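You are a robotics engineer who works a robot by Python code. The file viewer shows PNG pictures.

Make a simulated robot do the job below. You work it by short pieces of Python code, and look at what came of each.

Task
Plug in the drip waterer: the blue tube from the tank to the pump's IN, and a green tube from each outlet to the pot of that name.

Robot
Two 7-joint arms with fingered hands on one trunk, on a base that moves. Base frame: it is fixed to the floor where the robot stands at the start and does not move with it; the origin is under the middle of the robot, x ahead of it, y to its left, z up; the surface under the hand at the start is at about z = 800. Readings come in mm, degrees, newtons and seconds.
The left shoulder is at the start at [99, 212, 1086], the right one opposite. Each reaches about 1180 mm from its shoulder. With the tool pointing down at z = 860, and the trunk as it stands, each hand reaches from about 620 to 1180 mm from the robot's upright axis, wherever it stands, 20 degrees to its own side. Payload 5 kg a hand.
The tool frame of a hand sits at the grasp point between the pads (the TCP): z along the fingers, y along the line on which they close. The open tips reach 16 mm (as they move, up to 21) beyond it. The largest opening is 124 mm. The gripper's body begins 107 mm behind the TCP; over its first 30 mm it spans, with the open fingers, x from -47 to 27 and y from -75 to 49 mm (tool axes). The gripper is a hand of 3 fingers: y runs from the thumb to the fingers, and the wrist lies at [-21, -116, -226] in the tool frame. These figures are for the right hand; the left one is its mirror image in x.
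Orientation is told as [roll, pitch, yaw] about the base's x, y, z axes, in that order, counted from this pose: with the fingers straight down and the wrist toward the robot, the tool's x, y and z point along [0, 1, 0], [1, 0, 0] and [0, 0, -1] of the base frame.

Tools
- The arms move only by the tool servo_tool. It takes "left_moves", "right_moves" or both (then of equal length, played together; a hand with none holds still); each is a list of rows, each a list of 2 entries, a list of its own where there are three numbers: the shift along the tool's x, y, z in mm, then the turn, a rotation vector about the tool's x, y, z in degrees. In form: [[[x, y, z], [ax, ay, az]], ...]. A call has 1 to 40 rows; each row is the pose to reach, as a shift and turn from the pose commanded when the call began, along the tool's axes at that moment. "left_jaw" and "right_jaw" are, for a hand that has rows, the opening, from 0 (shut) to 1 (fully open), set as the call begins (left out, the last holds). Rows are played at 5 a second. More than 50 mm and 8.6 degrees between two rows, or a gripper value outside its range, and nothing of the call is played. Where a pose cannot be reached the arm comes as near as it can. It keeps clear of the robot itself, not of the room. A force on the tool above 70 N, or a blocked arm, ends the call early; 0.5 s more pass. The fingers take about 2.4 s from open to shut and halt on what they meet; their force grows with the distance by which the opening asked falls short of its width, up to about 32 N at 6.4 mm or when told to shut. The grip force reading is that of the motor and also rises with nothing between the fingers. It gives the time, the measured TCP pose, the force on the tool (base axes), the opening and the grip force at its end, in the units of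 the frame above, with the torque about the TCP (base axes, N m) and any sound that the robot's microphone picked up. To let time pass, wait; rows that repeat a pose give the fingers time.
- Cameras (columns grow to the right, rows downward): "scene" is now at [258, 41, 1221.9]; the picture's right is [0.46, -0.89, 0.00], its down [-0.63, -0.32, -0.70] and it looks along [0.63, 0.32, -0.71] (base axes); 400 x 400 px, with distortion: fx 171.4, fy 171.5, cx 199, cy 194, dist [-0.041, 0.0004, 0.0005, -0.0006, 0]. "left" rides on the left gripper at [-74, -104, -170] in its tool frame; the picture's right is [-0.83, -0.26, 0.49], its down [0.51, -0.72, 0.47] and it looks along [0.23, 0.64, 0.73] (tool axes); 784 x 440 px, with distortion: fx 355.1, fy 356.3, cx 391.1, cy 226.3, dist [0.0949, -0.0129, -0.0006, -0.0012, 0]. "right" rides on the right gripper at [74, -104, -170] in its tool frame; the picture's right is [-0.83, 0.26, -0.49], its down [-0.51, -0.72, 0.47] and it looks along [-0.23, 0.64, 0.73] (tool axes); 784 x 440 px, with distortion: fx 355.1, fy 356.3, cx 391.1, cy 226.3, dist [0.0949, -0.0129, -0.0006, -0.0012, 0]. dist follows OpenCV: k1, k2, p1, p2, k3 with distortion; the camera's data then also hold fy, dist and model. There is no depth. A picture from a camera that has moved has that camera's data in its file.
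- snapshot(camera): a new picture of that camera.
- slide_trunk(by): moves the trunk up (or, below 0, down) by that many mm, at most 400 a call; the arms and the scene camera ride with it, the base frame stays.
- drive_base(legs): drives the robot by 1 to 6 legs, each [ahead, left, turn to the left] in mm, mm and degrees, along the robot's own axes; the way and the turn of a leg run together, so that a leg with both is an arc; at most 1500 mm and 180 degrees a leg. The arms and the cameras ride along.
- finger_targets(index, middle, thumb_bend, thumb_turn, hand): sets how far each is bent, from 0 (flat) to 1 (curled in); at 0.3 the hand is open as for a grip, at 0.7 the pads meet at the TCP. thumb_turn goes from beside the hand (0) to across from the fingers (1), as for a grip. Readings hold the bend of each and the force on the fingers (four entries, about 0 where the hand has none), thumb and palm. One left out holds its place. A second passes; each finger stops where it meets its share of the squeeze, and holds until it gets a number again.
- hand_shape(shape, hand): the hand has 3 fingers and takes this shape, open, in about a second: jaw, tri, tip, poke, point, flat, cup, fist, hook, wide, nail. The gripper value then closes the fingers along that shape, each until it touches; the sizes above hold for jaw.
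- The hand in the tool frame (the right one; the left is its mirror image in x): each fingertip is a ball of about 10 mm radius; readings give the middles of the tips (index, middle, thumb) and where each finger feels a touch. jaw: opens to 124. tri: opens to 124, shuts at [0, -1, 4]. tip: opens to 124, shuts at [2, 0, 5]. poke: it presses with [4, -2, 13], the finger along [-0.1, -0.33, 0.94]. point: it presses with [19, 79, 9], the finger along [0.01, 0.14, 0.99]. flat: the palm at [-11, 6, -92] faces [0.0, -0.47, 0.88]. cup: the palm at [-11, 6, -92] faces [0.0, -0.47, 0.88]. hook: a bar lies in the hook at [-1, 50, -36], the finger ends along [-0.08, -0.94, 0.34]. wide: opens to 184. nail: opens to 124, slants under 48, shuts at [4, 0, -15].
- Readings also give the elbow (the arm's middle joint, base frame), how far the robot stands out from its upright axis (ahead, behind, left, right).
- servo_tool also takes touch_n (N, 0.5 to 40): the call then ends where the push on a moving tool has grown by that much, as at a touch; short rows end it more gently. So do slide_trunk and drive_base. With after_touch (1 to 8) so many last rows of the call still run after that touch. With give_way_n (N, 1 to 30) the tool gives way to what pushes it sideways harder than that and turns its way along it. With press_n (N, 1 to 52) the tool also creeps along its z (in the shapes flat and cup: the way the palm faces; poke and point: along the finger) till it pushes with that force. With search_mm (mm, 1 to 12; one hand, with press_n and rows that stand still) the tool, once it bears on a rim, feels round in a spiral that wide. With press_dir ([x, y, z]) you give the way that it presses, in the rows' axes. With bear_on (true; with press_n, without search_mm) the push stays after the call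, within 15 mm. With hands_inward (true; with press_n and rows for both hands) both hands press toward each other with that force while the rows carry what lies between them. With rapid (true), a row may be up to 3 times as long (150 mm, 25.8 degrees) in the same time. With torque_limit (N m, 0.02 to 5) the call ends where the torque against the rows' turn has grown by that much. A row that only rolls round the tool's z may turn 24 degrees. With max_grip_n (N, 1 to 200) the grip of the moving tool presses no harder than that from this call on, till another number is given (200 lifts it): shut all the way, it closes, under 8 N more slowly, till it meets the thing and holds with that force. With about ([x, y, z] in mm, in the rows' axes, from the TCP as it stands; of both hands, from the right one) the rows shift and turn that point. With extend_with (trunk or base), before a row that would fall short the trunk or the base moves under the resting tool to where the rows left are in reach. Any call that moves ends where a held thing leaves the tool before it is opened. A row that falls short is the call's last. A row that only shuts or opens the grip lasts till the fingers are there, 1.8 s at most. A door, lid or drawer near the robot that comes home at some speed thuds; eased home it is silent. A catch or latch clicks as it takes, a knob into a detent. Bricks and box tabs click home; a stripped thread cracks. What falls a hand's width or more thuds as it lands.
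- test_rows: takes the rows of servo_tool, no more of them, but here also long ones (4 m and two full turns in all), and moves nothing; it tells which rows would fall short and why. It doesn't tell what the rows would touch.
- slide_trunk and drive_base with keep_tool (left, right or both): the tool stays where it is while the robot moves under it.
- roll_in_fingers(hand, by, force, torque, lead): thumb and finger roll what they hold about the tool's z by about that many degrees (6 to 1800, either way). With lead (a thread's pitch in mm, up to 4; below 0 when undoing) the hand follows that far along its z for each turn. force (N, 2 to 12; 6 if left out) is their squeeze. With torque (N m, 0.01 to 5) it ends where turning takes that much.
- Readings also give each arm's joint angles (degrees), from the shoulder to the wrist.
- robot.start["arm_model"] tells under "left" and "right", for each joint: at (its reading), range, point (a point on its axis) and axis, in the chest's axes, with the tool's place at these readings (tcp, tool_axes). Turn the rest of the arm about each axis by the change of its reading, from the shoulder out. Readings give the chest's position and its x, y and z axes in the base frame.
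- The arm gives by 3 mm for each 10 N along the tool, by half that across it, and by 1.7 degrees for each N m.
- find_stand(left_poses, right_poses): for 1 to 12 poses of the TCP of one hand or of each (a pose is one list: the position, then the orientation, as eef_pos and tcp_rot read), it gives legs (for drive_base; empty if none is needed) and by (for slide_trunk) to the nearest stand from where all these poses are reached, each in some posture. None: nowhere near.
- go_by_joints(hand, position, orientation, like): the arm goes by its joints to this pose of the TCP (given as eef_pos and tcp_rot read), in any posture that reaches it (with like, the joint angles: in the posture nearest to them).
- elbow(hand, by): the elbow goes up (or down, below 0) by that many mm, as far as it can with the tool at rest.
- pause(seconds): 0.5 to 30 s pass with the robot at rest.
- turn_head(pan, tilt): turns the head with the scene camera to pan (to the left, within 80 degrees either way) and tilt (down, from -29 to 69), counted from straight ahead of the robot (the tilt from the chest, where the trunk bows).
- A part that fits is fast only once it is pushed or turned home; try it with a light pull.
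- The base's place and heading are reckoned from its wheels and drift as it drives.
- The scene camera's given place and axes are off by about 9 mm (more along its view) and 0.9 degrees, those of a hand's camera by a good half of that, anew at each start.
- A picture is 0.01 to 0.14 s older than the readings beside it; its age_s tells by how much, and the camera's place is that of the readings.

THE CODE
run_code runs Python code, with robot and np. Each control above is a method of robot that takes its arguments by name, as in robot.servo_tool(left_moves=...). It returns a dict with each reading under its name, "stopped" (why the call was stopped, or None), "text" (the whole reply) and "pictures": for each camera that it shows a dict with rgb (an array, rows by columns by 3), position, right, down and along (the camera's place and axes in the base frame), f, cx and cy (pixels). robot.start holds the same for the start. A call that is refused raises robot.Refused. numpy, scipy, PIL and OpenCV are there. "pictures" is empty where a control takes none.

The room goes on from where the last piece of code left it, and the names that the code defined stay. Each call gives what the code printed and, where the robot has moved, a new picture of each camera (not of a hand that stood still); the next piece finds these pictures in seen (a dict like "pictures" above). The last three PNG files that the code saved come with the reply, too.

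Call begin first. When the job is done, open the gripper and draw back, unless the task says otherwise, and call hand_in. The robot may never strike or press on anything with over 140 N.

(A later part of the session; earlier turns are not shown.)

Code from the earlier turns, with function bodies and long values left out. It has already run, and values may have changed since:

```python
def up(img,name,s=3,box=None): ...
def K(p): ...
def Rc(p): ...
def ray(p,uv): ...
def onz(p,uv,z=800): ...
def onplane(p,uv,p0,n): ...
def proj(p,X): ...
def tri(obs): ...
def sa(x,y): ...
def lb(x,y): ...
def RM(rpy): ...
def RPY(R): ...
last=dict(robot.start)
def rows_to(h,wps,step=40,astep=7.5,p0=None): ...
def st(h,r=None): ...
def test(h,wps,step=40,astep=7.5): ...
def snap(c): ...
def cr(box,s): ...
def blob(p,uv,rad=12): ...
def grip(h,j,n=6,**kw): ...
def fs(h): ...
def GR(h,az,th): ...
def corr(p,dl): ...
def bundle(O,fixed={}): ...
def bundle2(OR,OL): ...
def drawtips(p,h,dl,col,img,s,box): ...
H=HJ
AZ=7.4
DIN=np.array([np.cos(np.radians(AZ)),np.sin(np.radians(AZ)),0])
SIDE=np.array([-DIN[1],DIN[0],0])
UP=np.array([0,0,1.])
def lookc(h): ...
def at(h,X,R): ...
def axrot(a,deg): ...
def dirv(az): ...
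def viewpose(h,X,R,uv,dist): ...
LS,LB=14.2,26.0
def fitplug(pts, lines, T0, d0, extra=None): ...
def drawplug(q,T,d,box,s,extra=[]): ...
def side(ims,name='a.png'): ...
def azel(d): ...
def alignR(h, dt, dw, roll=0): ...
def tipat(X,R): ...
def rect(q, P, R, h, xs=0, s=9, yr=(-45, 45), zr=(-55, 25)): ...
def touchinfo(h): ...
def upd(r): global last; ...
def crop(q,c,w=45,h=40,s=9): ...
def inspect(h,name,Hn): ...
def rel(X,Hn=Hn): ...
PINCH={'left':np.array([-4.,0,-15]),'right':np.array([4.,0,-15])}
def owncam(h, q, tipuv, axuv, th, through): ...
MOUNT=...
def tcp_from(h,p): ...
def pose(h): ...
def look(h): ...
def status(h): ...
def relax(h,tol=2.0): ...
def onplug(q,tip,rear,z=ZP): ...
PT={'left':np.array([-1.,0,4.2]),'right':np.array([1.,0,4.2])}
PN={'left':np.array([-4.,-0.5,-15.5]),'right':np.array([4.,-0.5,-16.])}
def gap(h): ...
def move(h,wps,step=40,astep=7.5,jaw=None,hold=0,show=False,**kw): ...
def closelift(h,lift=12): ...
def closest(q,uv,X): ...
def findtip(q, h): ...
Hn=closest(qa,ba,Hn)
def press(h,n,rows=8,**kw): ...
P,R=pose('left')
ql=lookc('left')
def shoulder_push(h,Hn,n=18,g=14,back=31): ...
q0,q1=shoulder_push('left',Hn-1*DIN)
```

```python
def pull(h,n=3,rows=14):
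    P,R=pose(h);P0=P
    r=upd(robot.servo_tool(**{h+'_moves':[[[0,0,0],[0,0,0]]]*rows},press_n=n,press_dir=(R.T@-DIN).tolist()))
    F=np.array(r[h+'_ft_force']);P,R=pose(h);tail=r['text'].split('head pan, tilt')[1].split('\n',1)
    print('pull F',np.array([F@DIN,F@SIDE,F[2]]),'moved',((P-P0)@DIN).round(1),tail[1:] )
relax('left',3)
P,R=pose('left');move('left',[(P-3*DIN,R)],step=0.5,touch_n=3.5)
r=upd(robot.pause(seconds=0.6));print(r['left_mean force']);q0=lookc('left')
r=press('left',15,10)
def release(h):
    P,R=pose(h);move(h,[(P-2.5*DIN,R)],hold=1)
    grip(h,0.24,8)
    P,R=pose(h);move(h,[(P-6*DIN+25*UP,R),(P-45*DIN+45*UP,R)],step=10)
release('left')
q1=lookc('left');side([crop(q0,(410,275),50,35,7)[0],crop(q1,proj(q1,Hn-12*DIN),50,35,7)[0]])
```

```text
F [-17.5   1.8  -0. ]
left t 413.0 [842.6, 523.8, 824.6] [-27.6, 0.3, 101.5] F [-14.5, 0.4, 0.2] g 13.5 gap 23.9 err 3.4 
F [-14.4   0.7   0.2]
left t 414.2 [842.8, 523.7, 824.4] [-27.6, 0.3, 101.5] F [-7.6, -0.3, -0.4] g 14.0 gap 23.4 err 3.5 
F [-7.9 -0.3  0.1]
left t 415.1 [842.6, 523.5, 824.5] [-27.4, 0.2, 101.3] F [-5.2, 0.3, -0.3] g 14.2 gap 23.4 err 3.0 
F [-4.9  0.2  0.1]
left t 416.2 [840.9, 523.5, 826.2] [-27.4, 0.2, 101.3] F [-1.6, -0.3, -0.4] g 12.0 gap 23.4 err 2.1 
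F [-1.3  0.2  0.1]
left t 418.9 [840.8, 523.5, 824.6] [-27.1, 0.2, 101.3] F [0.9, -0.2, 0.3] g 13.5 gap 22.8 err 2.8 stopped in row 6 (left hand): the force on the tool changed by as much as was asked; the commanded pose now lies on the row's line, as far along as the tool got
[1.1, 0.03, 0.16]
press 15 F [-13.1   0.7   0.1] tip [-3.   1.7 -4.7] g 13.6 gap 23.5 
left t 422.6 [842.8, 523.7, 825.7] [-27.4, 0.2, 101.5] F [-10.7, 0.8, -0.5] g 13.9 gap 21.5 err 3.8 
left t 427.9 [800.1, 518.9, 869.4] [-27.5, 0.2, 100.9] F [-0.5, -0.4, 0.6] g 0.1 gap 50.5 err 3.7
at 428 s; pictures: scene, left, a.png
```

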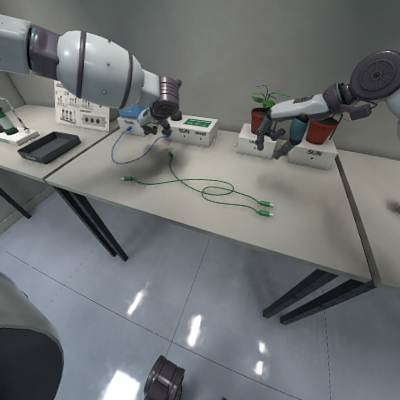

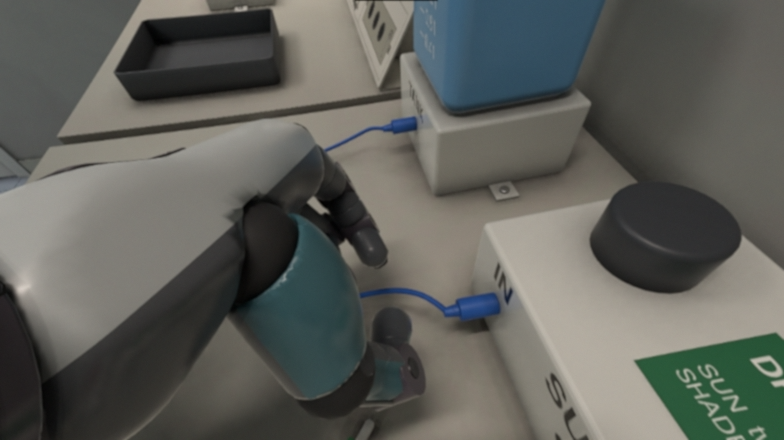

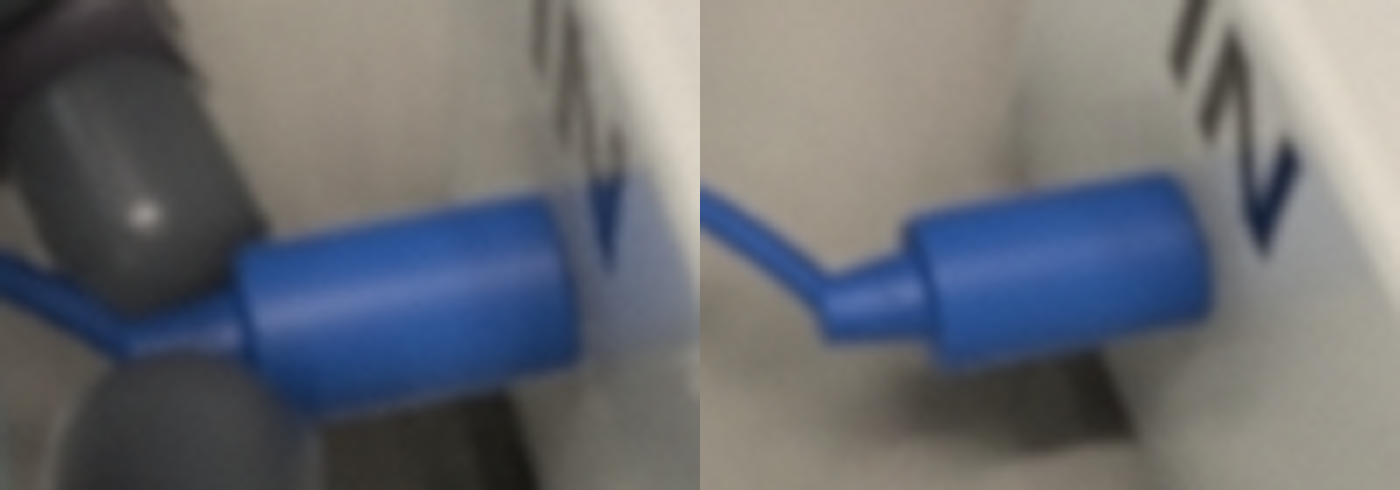

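```python
move('left',[((720,450,960),GR('left',-50,20))])
Pv,Rv,cam=viewpose('right',(645,20,805),RM((0,0,60)),(230,220),290);print(Pv,cam)
move('right',[(Pv+[0,0,40],Rv),(Pv,Rv)])
qr=lookc('right');i1,c_,br=crop(qr,(230,220),80,70,6);side([i1])
```

```text
left t 430.6 [721.7, 450.4, 962.0] [-20.1, -0.1, 40.1] F [-0.5, 0.0, 0.1] g 0.0 gap 50.5 err 2.7 
[724.4 -65.4 885. ] [ 607.7 -121.7 1055.3]
right t 432.0 [723.1, -64.8, 884.8] [-0.2, 0.0, 60.2] F [0.2, 0.7, -0.4] g 0.0 gap 52.1 err 1.5
at 432 s; pictures: scene, right, left, a.png
```

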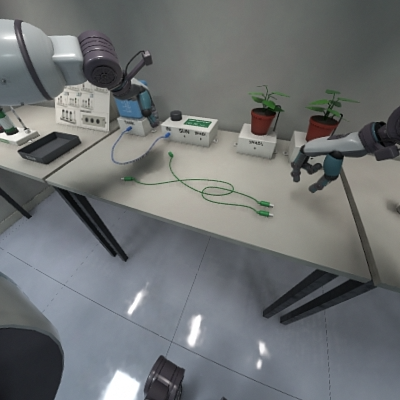

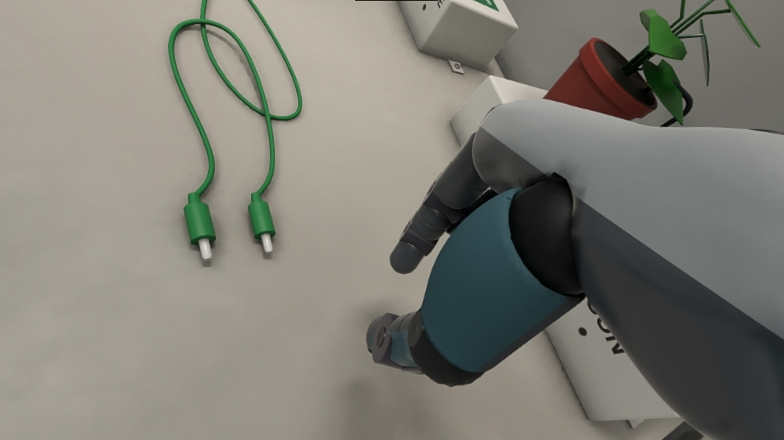

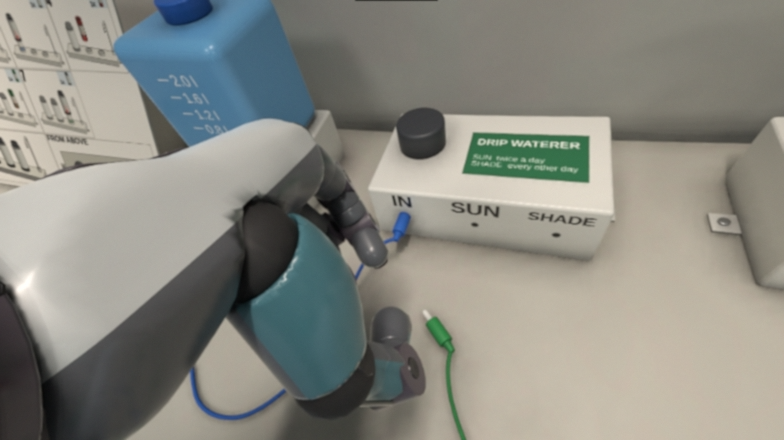

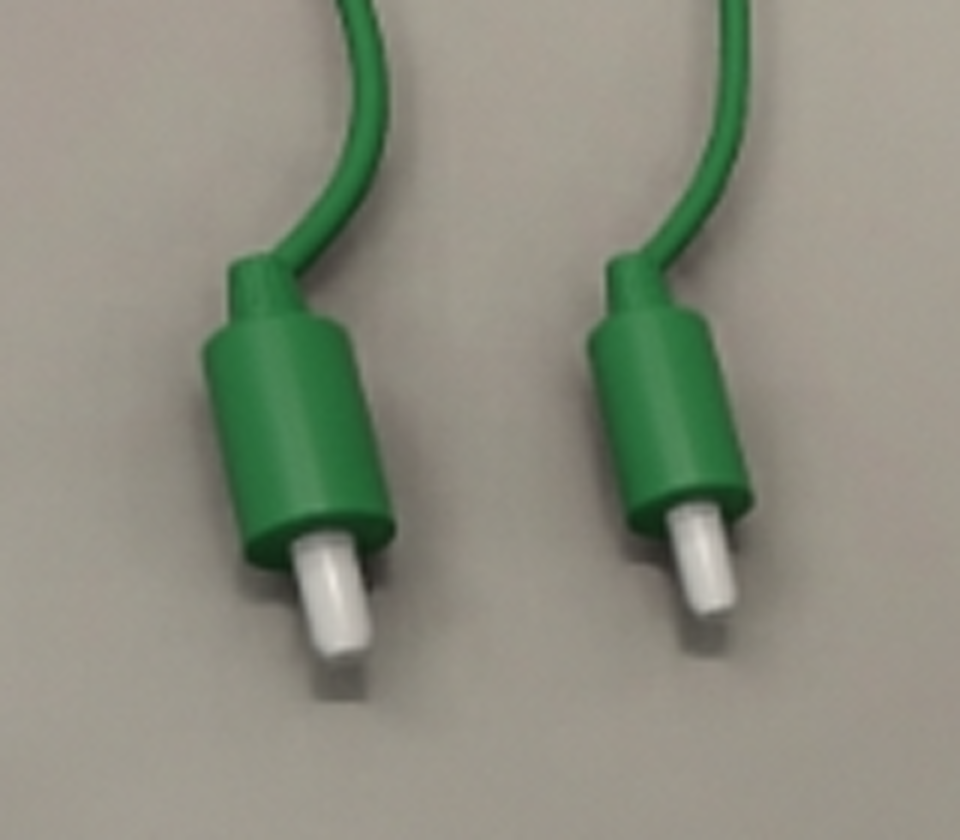

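```python
TB2,dB2=onplug(qr,c_(343,655),c_(259,267));TB1,dB1=onplug(qr,c_(714,611),c_(631,262))
PINCH['right']=PT['right'];az=azel(dB1)[0]
Rg=GR('right',az+180,0);Rg=axrot(-dB1,2)@Rg;print(Rg[:,1].round(3).tolist())
Xg=TB1-27*dB1;Xd=np.array([755,110,807.3]);R2=axrot(UP,20)@Rg
wl=[at('right',Xg+[0,0,60],Rg)]
test('right',wl+[at('right',Xg+[0,0,4],Rg),at('right',Xg+[0,0,30],Rg),at('right',Xd+[0,0,30],R2),at('right',Xd+[0,0,2],R2)])
move('right',wl,jaw=0.19);move('right',[at('right',Xg+[0,0,20],Rg)],hold=2)
qr=lookc('right');side([drawplug(qr,TB1,dB1,(320,240,450,370),7)])
```

```text
tip [630.  -13.7 807.3] rear [620.2  35.2 807.3] len 49.8 az -78.6
tip [668.9  -6.9 807.3] rear [660.6  42.2 807.3] len 49.8 az -80.4
[0.985, 0.167, -0.035]
every row is in reach
right fingertips at the last pose, as now bent (base frame): [[779.0, 122.0, 809.0], [761.0, 97.0, 872.0], [734.0, 96.0, 812.0]]
right t 434.4 [665.8, 17.8, 872.0] [0.3, 2.0, 9.3] F [0.6, -0.7, -0.3] g 0.0 gap 45.1 err 1.5 
right t 435.4 [662.6, 17.7, 830.9] [-0.1, 2.0, 9.5] F [0.4, 0.5, -1.0] g 0.1 gap 45.1 err 2.4
at 436 s; pictures: scene, right, a.png
```

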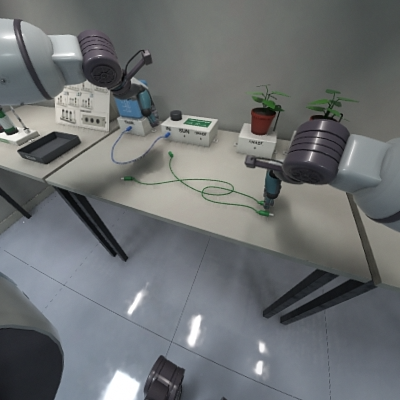

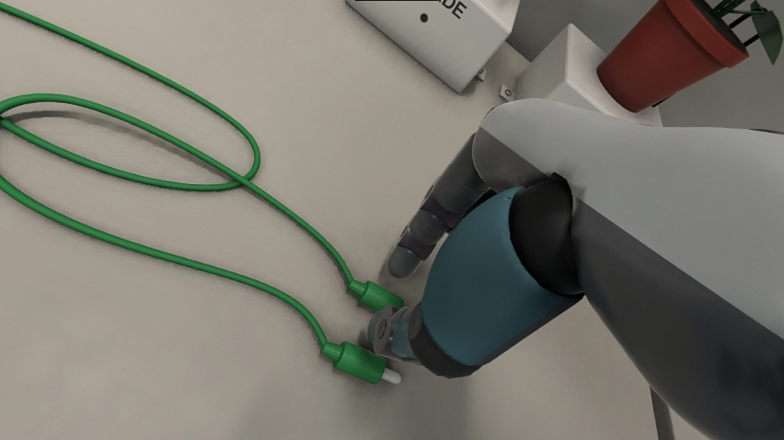

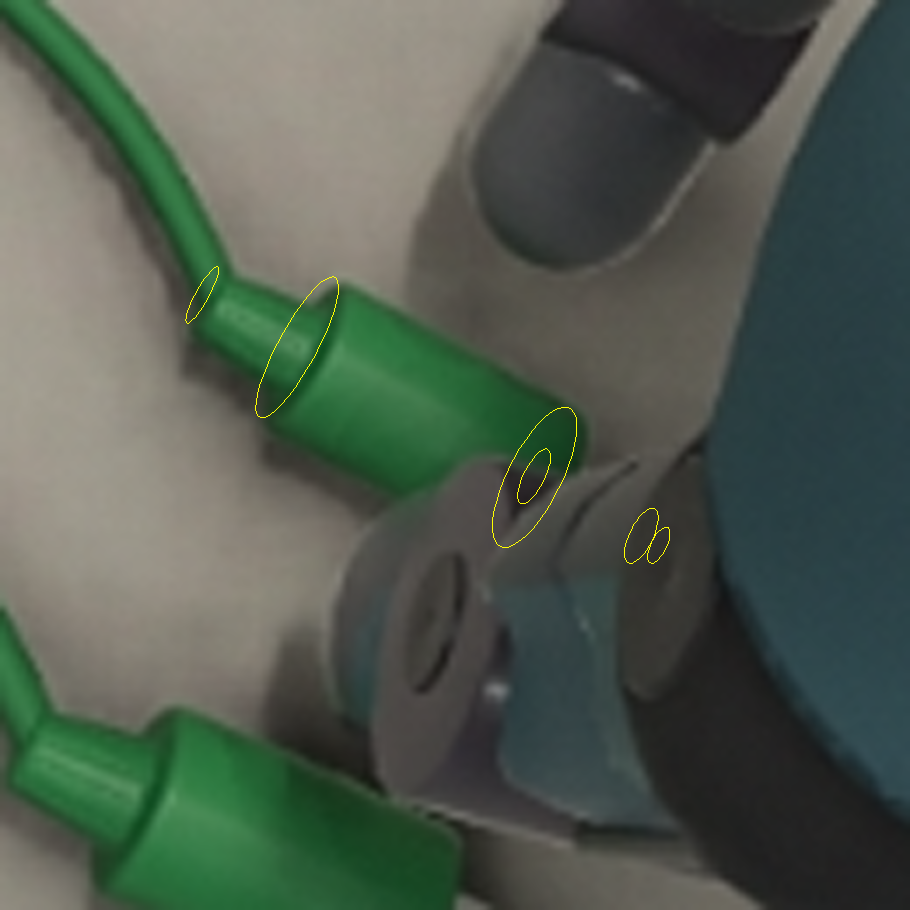

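```python
Xg2=Xg+1.2*Rg[:,1]
move('right',[at('right',Xg2+[0,0,8],Rg),at('right',Xg2+[0,0,-2],Rg)],step=2,touch_n=2.5);touchinfo('right')
P,R=pose('right');dn=(R.T@[0,0,-1.]).tolist()
grip('right',0.0,10,press_n=3,press_dir=dn,max_grip_n=7);touchinfo('right');print(gap('right'))
P,R=pose('right');zg=P[2]
r=move('right',[(P+[0,0,12],R)],step=5)
if gap('right')>27 and not r['stopped']:
    R2=axrot(UP,20)@R;Pd=np.array([755,110,zg])
    r=move('right',[(P+[25,10,22],R),(Pd+[0,0,20],R2),(Pd+[0,0,6],R2)],step=14,astep=5)
    if not r['stopped']:
        r=move('right',[(Pd+[0,0,-4],R2)],step=2,touch_n=2);touchinfo('right')
    if pose('right')[0][2]<zg+4:
        grip('right',0.25,7)
        P,R=pose('right');move('right',[(P+[0,0,60],R)],step=15)
```

```text
right t 438.4 [666.9, 18.2, 817.5] [-0.1, 2.0, 9.5] F [-0.1, -0.2, 0.1] g 0.1 gap 44.8 err 8.1 stopped in row 10 (right hand): the force on the tool changed by as much as was asked; the commanded pose now lies on the row's line, as far along as the tool got
pinch [665.5  20.  815. ] touch [[5.7, 23.6, 17.5], None, None] [0.6, 0.0, 0.1, 0.0, 0.1, 0.0] tips [[1.5, 21.7, 4.7], [0.3, -23.1, 3.7]] w 21.9 g 0.1
pinch [667.3  20.4 812.9] touch [[3.2, 8.2, 9.7], None, [-0.5, -7.9, 7.0]] [6.6, 0.0, 0.0, 0.0, 5.4, 0.0] tips [[2.9, 12.6, 4.5], [-0.1, -15.5, 2.2]] w 9.8 g 5.0
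28.4
right t 442.4 [666.1, 18.4, 829.3] [-0.1, 1.9, 9.5] F [-0.1, 0.5, -1.5] g 4.7 gap 28.4 err 1.8 
right t 445.3 [755.0, 109.3, 821.6] [0.1, 1.8, 29.4] F [-0.5, -0.2, -0.5] g 4.9 gap 28.4 err 1.6 
right t 446.6 [755.1, 109.2, 819.1] [0.1, 1.8, 29.4] F [0.1, 0.0, 1.1] g 5.0 gap 27.3 err 6.1 stopped in row 4 (right hand): the force on the tool changed by as much as was asked; the commanded pose now lies on the row's line, as far along as the tool got
pinch [753.3 110.5 814.8] touch [[3.5, 6.4, 7.6], None, [1.1, -8.5, 7.5]] [4.5, 0.1, 0.0, 0.0, 4.2, 0.0] tips [[2.3, 12.9, 6.0], [1.3, -14.3, 3.5]] w 4.6 g 5.0
right t 450.5 [754.7, 109.3, 878.4] [0.0, 2.2, 29.9] F [0.4, 0.0, 0.5] g 0.0 gap 51.9 err 0.9
at 450 s; pictures: scene, right
```

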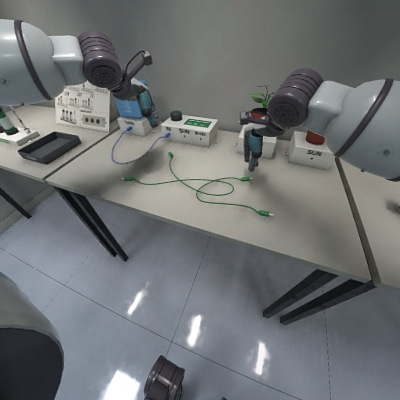

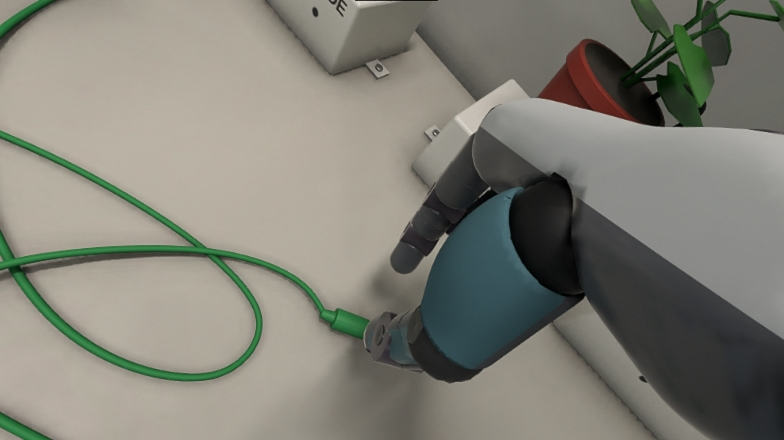

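```python
Pv,Rv,cam=viewpose('right',(755,110,805),RM((0,0,60)),(300,220),290);print(Pv,cam)
move('right',[(Pv+[0,0,10],Rv)])
qr=lookc('right');i1,c_,br=crop(qr,proj(qr,(755,110,807)),60,55,7);side([i1])
```

```text
[786.7  26.  873.9] [ 670.   -30.2 1044.2]
right t 452.1 [784.6, 26.8, 882.0] [-0.1, -0.2, 59.9] F [0.3, -0.9, 0.3] g 0.1 gap 51.9 err 3.0
at 453 s; pictures: scene, right, a.png
```

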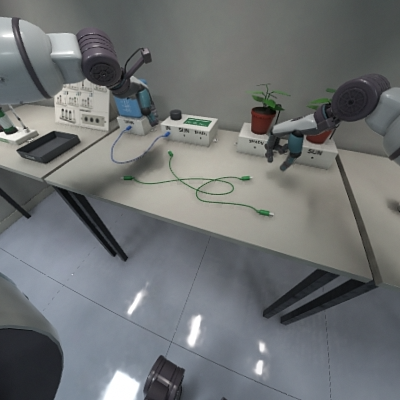

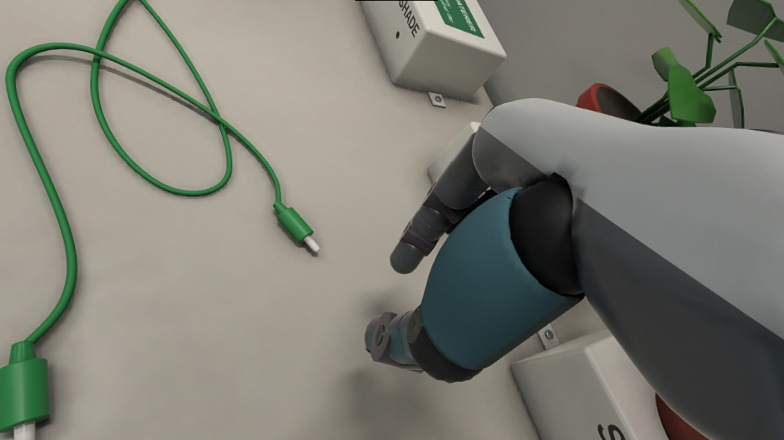

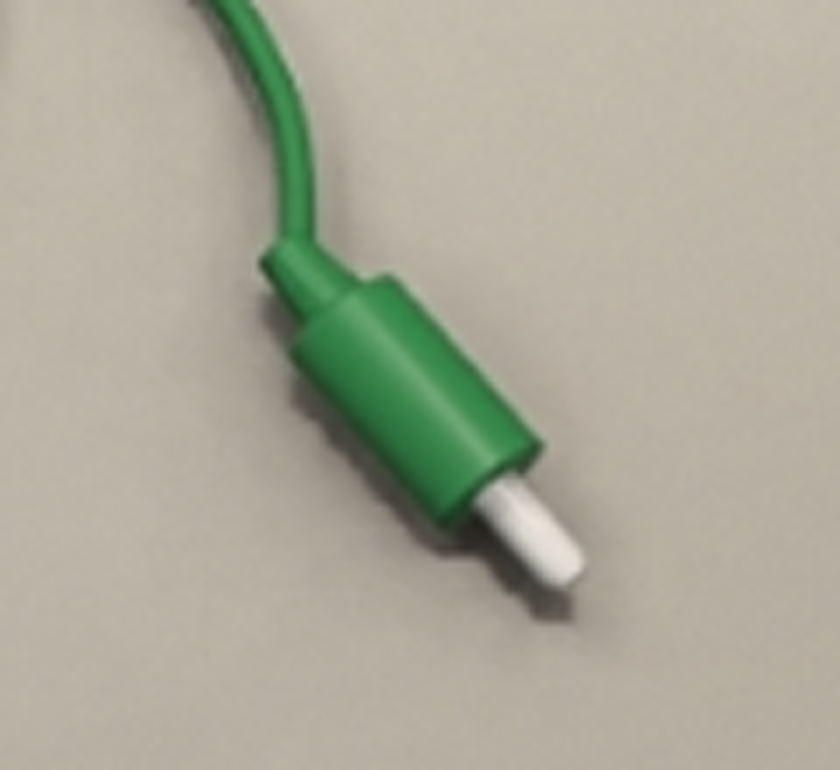

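```python
T,d=onplug(qr,c_(575,578),c_(282,252))
move('right',[((760,-100,950),RM((0,0,40))),((720,-250,1020),RM((0,0,10)))])
PINCH['left']=PN['left'];az=azel(d)[0];Xg=T-30.5*d;Rg=axrot(d,1.5)@GR('left',az,27)
wl=[at('left',(740,250,920),GR('left',-55,27)),at('left',Xg+[0,0,45],Rg)]
Ri=GR('left',AZ+3.5,27)
test('left',wl+[at('left',Xg+[0,0,3],Rg),at('left',Xg+[10,30,45],Rg),at('left',H['pSHADE']-70*DIN,Ri),at('left',H['pSHADE']-15*DIN,Ri)])
test('left',wl+[at('left',H['SHADE']-70*DIN,Ri),at('left',H['SHADE']-15*DIN,Ri)])
```

```text
tip [769.6  86.9 807.3] rear [739.8 126.1 807.3] len 49.3 az -52.8
right t 454.8 [718.9, -250.6, 1021.9] [-0.1, -0.2, 10.1] F [0.1, -0.5, 0.9] g 0.1 gap 51.9 err 2.3 
every row is in reach
left fingertips at the last pose, as now bent (base frame): [[873.0, 387.0, 840.0], [845.0, 351.0, 870.0], [881.0, 336.0, 841.0]]
left hand would fall short: row 16, 17, 18, 19, 20, 21 (row 16: joint 2 at its end (1 is at the shoulder); short by 6.0 mm and 3.0 degrees; another posture of the arm reaches the last pose; with extend_with the robot looks for a place from which the rows are in reach)
left fingertips at the last pose, as now bent (base frame): [[904.0, 148.0, 840.0], [876.0, 112.0, 870.0], [912.0, 98.0, 841.0]]
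at 455 s; pictures: scene, right
```

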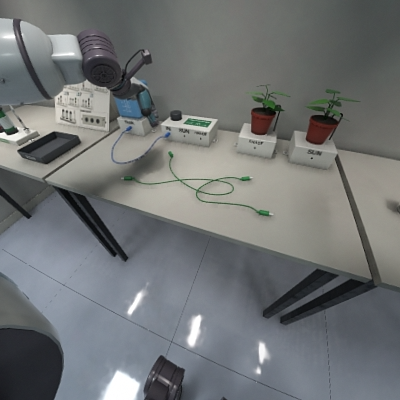

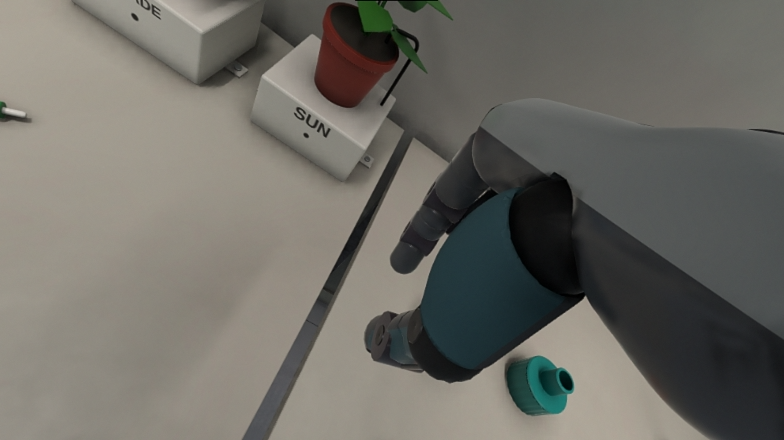

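```python
move('left',wl,jaw=0.2);move('left',[at('left',Xg+[0,0,22],Rg)],hold=2)
move('left',[at('left',Xg+[0,0,9],Rg),at('left',Xg+[0,0,-1],Rg)],step=2,touch_n=2.5);touchinfo('left');print(last['left_joint angles'])
ql=lookc('left'); side([drawplug(ql,T,d,(340,230,470,350),7)])
```

```text
left t 457.9 [756.0, 108.3, 836.5] [-27.0, -1.4, 37.1] F [0.6, 0.6, -0.3] g 0.2 gap 47.6 err 2.2 
left t 459.4 [751.2, 105.6, 812.7] [-27.0, -1.4, 37.1] F [0.0, 0.4, 0.1] g 0.1 gap 47.6 err 4.5 
left t 462.4 [755.2, 106.5, 797.4] [-27.0, -1.4, 37.1] F [0.6, 0.5, 0.4] g 0.1 gap 46.2 err 7.3 stopped in row 12 (left hand): the force on the tool changed by as much as was asked; the commanded pose now lies on the row's line, as far along as the tool got
pinch [750.8 111.2 811.1] touch [None, None, [2.8, -26.3, -5.5]] [0.0, 0.0, 0.1, 0.0, 0.5, 0.0] tips [[-4.2, 23.0, -14.0], [-2.7, -23.1, -16.0]] w 24.9 g 0.1
[-35.7, 137.2, 56.7, 123.7, 39.7, -69.1, 143.5]
at 463 s; pictures: scene, left, a.png
```

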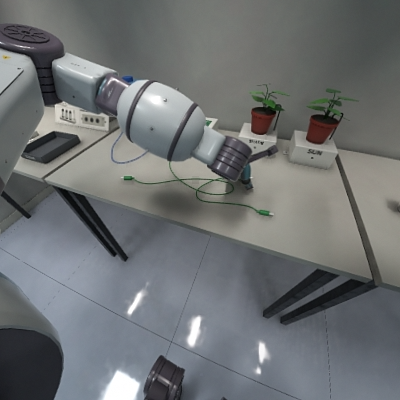

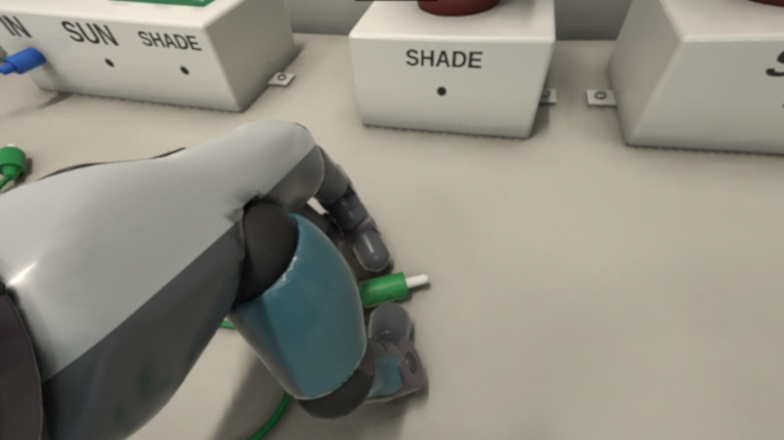

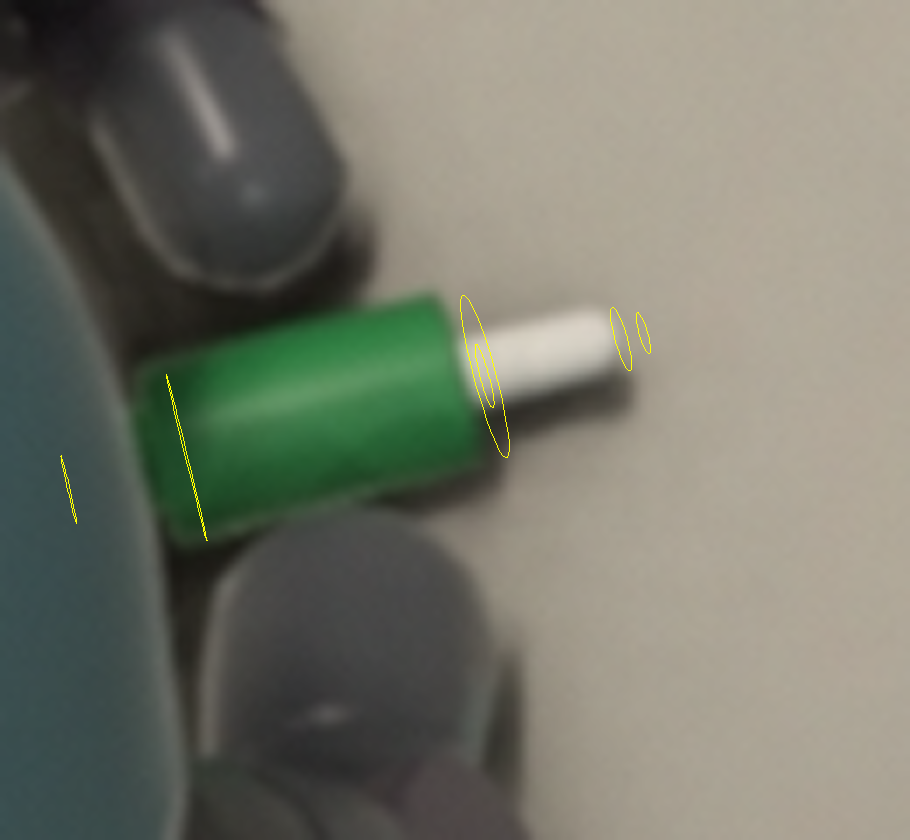

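```python
P,R=pose('left');rows=[[(R.T@(-3*d+[0,0,1.0])).tolist(),[0,0,0]]]*2+[[(R.T@(-3*d)).tolist(),[0,0,0]]]
upd(robot.servo_tool(left_moves=rows))
closelift('left')
P,R=pose('left');move('left',[(P+[-20,60,30],axrot(UP,-10)@R)],step=10,astep=4)
P,R=pose('left');Xp=P+R@np.array([-20,0,-3]);print(Xp)
for rpy in [(0,-30,70),(0,-30,55)]:
    Pv,Rv,cam=viewpose('right',Xp,RM(rpy),(200,200),270);print(Pv,cam,Pv+Rv@np.array([-21,-116,-226]),'left cam',P+R@MOUNT['left'][0])
```

```text
pinch [749.5 112.9 812.8] touch [[-3.8, 5.5, -12.8], None, [-1.2, -11.8, -13.3]] [4.4, 0.0, 0.0, 0.0, 5.4, 0.0] tips [[-6.4, 12.9, -14.1], [-3.0, -17.5, -16.7]] w 8.8 g 5.5
left t 468.7 [752.6, 110.0, 806.4] [-26.9, -1.3, 37.2] F [-0.2, -0.5, -0.9] g 5.1 gap 29.4 err 2.9 
pinch [750.3 113.7 821.7] touch [[-5.6, 5.2, -12.5], None, [-3.6, -9.0, -12.1]] [9.6, 0.1, 0.1, 0.0, 10.2, 0.1] tips [[-7.0, 12.0, -14.2], [-3.1, -16.3, -15.7]] w 6.2 g 11.8
gap 28.6
left t 471.9 [732.9, 169.3, 836.8] [-27.3, -1.6, 27.2] F [0.2, -0.2, 0.0] g 12.1 gap 27.8 err 2.3 
[738.5 155.  848.2]
[843.2  62.9 886.3] [713.8 -79.2 980.2] [ 789.9 -144.8 1024. ] left cam [ 629.2  130.9 1017.7]
[815.8  39.  886.3] [654.  -64.9 980.2] [ 710.6 -147.9 1024. ] left cam [ 629.2  130.9 1017.7]
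at 472 s; pictures: scene, left
```

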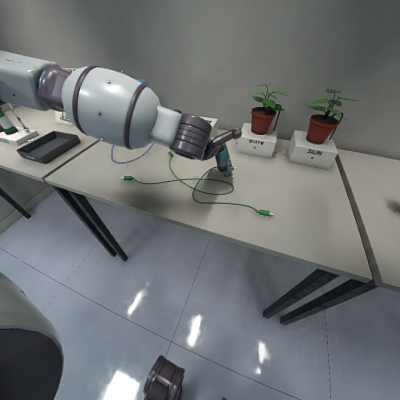

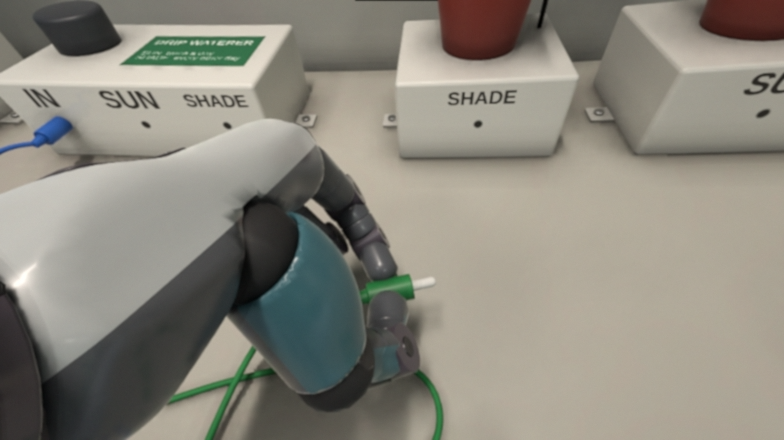

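```python
move('right',[((760,-100,950),RM((0,-10,40))),(Pv,Rv)])
qr=lookc('right');ql=lookc('left');touchinfo('left')
i1,cl,bl=crop(ql,(400,290));i2,c_,br=crop(qr,proj(qr,Xp));side([i1],'a.png');side([i2],'b.png')
```

```text
right t 474.3 [814.3, 39.4, 886.2] [0.0, -29.6, 55.0] F [-0.8, -0.2, 0.1] g 0.0 gap 51.9 err 1.6 
pinch [728.8 172.5 851.9] touch [[-5.1, 5.3, -12.2], None, [-3.6, -8.5, -13.0]] [9.5, 0.0, 0.0, 0.1, 9.7, 0.0] tips [[-7.0, 12.0, -14.2], [-3.7, -15.5, -16.5]] w 6.2 g 11.7
at 475 s; pictures: scene, right, a.png, b.png
```

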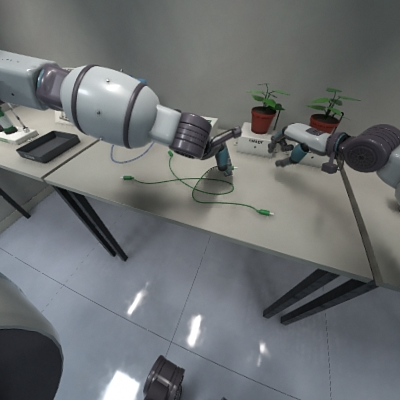

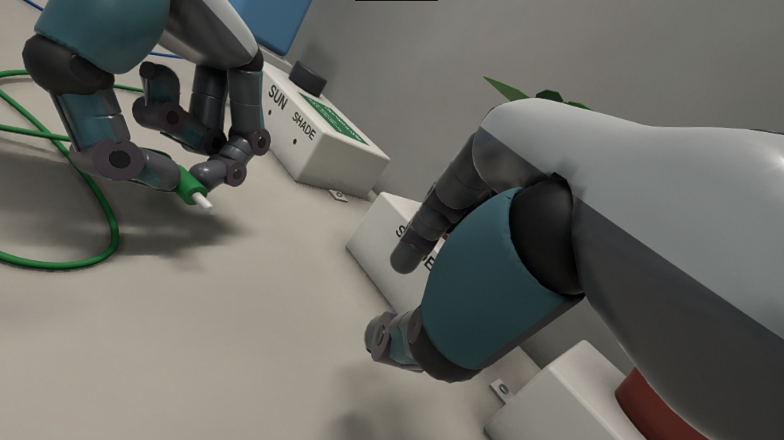

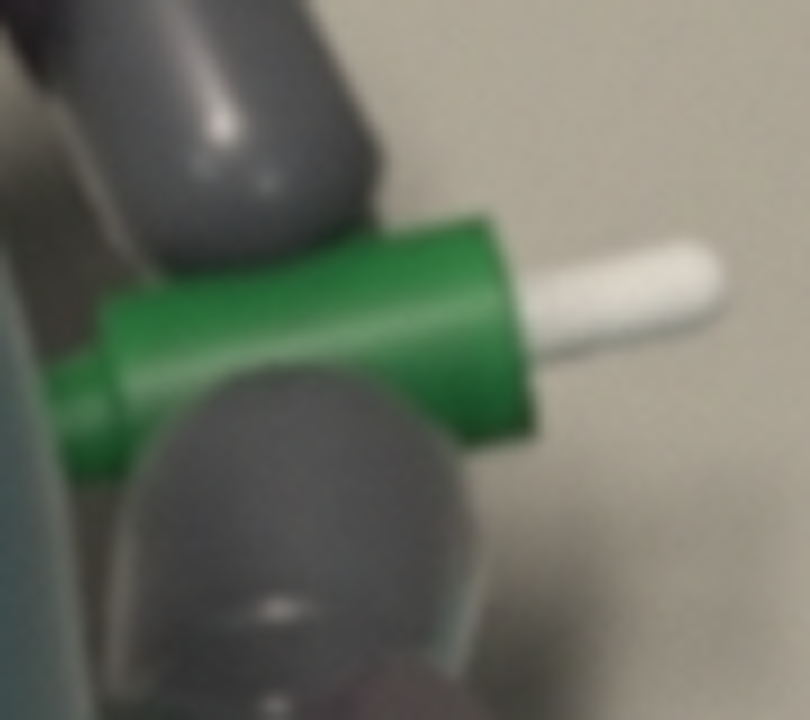

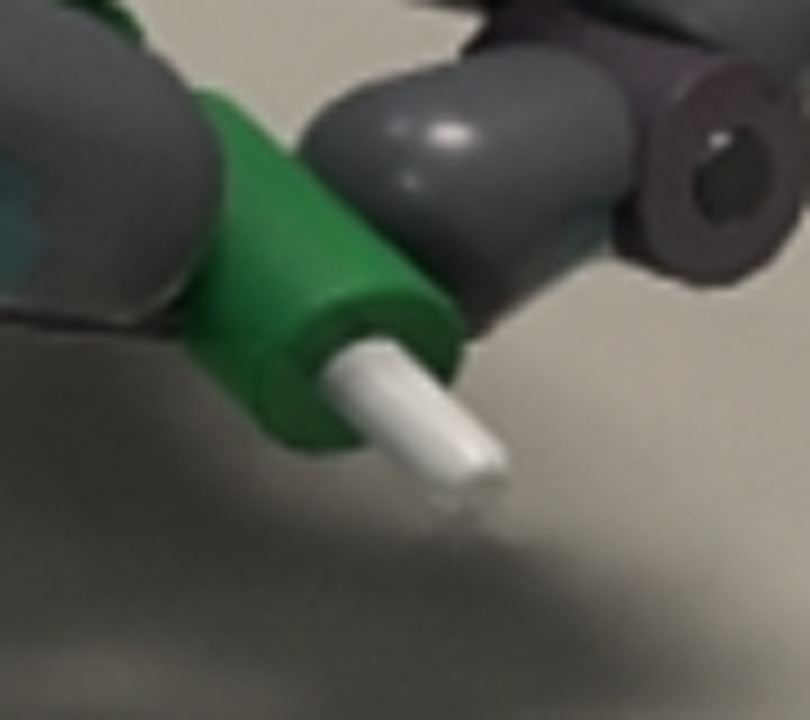

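```python
T,d=fitplug([(ql,cl(724,278),0),(qr,c_(484,490),0),(qr,c_(357,372),LS),(ql,cl(517,325),LS)],[(ql,cl(540,316)),(ql,cl(65,420)),(ql,cl(120,408))],Xp,dirv(-65))
P,R=ql['tcp'];Tt=R.T@(T-P);dt=R.T@d;print(azel(d),Tt,dt.round(3).tolist(),Tt-31*dt)
move('right',[((760,-100,950),RM((0,-10,40))),((720,-250,1020),RM((0,0,10)))])
Ri=alignR('left',dt,DIN);print(RPY(Ri));Hn=H['pSHADE'].copy()
wl=[tipat((790,270,865),alignR('left',dt,dirv(-25))),tipat(Hn-70*DIN+15*UP,Ri),tipat(Hn-40*DIN,Ri)]
test('left',wl+[tipat(Hn+14*DIN,Ri)])
move('left',wl,step=15,astep=4);touchinfo('left')
qa,ba=inspect('left','a.png',Hn)
```

```text
res [0.06, -0.05, -0.35, 0.1, 0.36, -0.1, -0.13, -0.27, 0.17, 0.08, 0.09, 0.06, -0.04] off [ 0.4 -0.3]
(np.float64(-66.8), np.float64(1.2)) [-30.6  -2.8   3.1] [-0.898, -0.068, 0.435] [ -2.8  -0.7 -10.3]
right t 477.8 [719.7, -248.7, 1020.3] [0.2, -0.1, 10.0] F [-0.1, -0.1, -0.4] g 0.1 gap 51.9 err 1.4 
[-25.8   0.  101.3]
every row is in reach
left fingertips at the last pose, as now bent (base frame): [[875.0, 374.0, 846.0], [837.0, 351.0, 889.0], [877.0, 346.0, 846.0]]
left t 482.9 [823.9, 355.1, 831.2] [-25.9, -0.3, 101.4] F [0.1, -0.5, 0.4] g 12.2 gap 27.8 err 2.3 
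pinch [822.1 355.9 846.7] touch [[-4.5, 4.5, -10.8], None, [-4.3, -9.0, -13.1]] [9.6, 0.0, 0.1, 0.0, 9.6, 0.0] tips [[-7.0, 12.0, -14.2], [-3.7, -15.5, -16.5]] w 6.2 g 12.2
hole pred [497.7 266.3] seen [497.4 265.8] on face [891.4 365.3 840.7] | tip rel (along,side,up) [-38.8  -0.5  -0.3] (np.float64(7.4), np.float64(0.2))
at 483 s; pictures: scene, right, left, a.png
```

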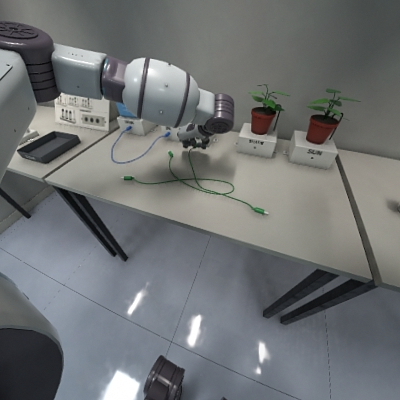

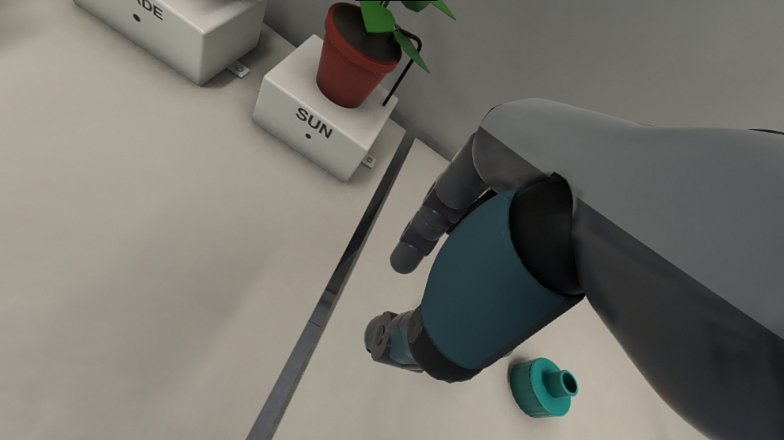

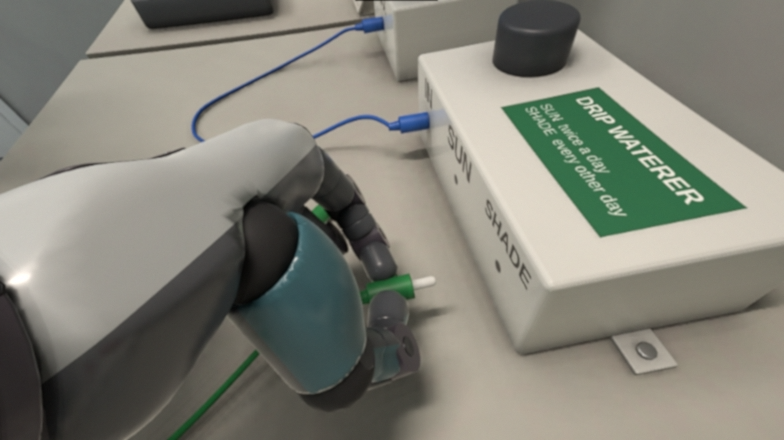

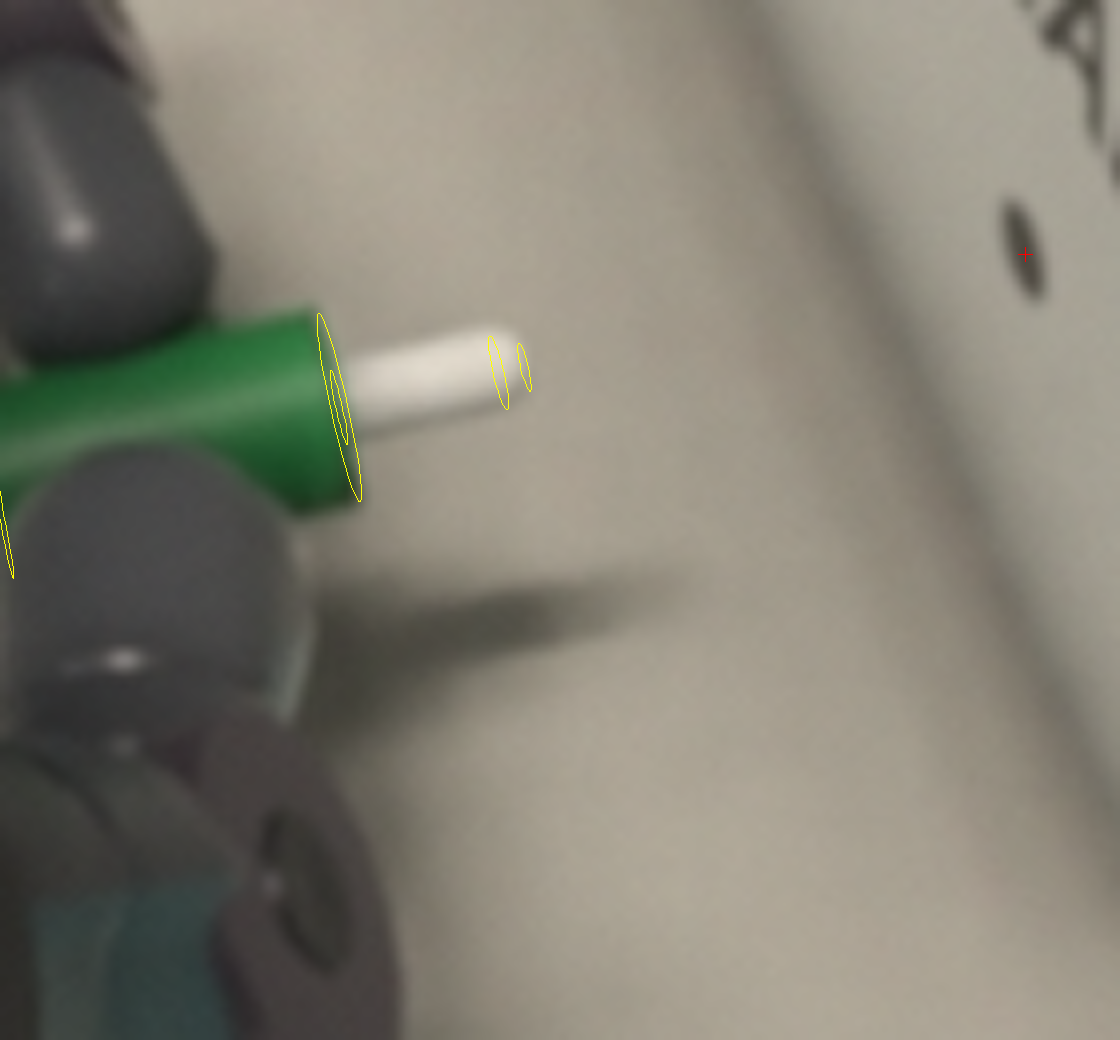

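```python
def approach(h,Hn,Ri):
    move(h,[tipat(Hn-14*DIN,Ri)],step=8,hold=2)
    q,b=inspect(h,'a.png',Hn)
    Hs=closest(q,b,Hn);P,R=q['tcp'];e=Hs-(P+R@Tt);lat=e-DIN*(e@DIN);print('lateral correction',lat.round(2).tolist())
    return q,lat,e@DIN
def enter(h,lat,dist):
    P,R=pose(h);move(h,[(P+lat+(dist-4)*DIN,R),(P+lat+(dist+7)*DIN,R)],step=1.5,touch_n=4)
    return press(h,5,10)
Hn=closest(qa,ba,Hn)
q,lat,dist=approach('left',Hn,Ri)
if np.linalg.norm(lat)<2.0:
    r=enter('left',lat,dist)
    ql=lookc('left');side([crop(ql,(410,285),50,35,8)[0]],'b.png')
```

```text
left t 484.6 [848.0, 359.6, 831.5] [-25.7, 0.1, 101.5] F [0.0, -0.2, -0.1] g 12.3 gap 27.8 err 1.6 
hole pred [457.3 277. ] seen [459.  275.7] on face [891.6 362.9 845.9] | tip rel (along,side,up) [-13.7   0.1   1.5] (np.float64(7.4), np.float64(0.0))
lateral correction [-0.03, 0.25, -0.96]
left t 489.1 [868.3, 361.8, 828.3] [-25.7, 0.1, 101.5] F [-2.3, -0.1, -0.1] g 12.3 gap 27.8 err 3.8 stopped in row 16 (left hand): the force on the tool changed by as much as was asked; the commanded pose now lies on the row's line, as far along as the tool got
press 5 F [-3.2  0.4 -0.4] tip [7.9 0.3 0.1] g 12.3 gap 27.8
at 492 s; pictures: scene, left, a.png, b.png
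```

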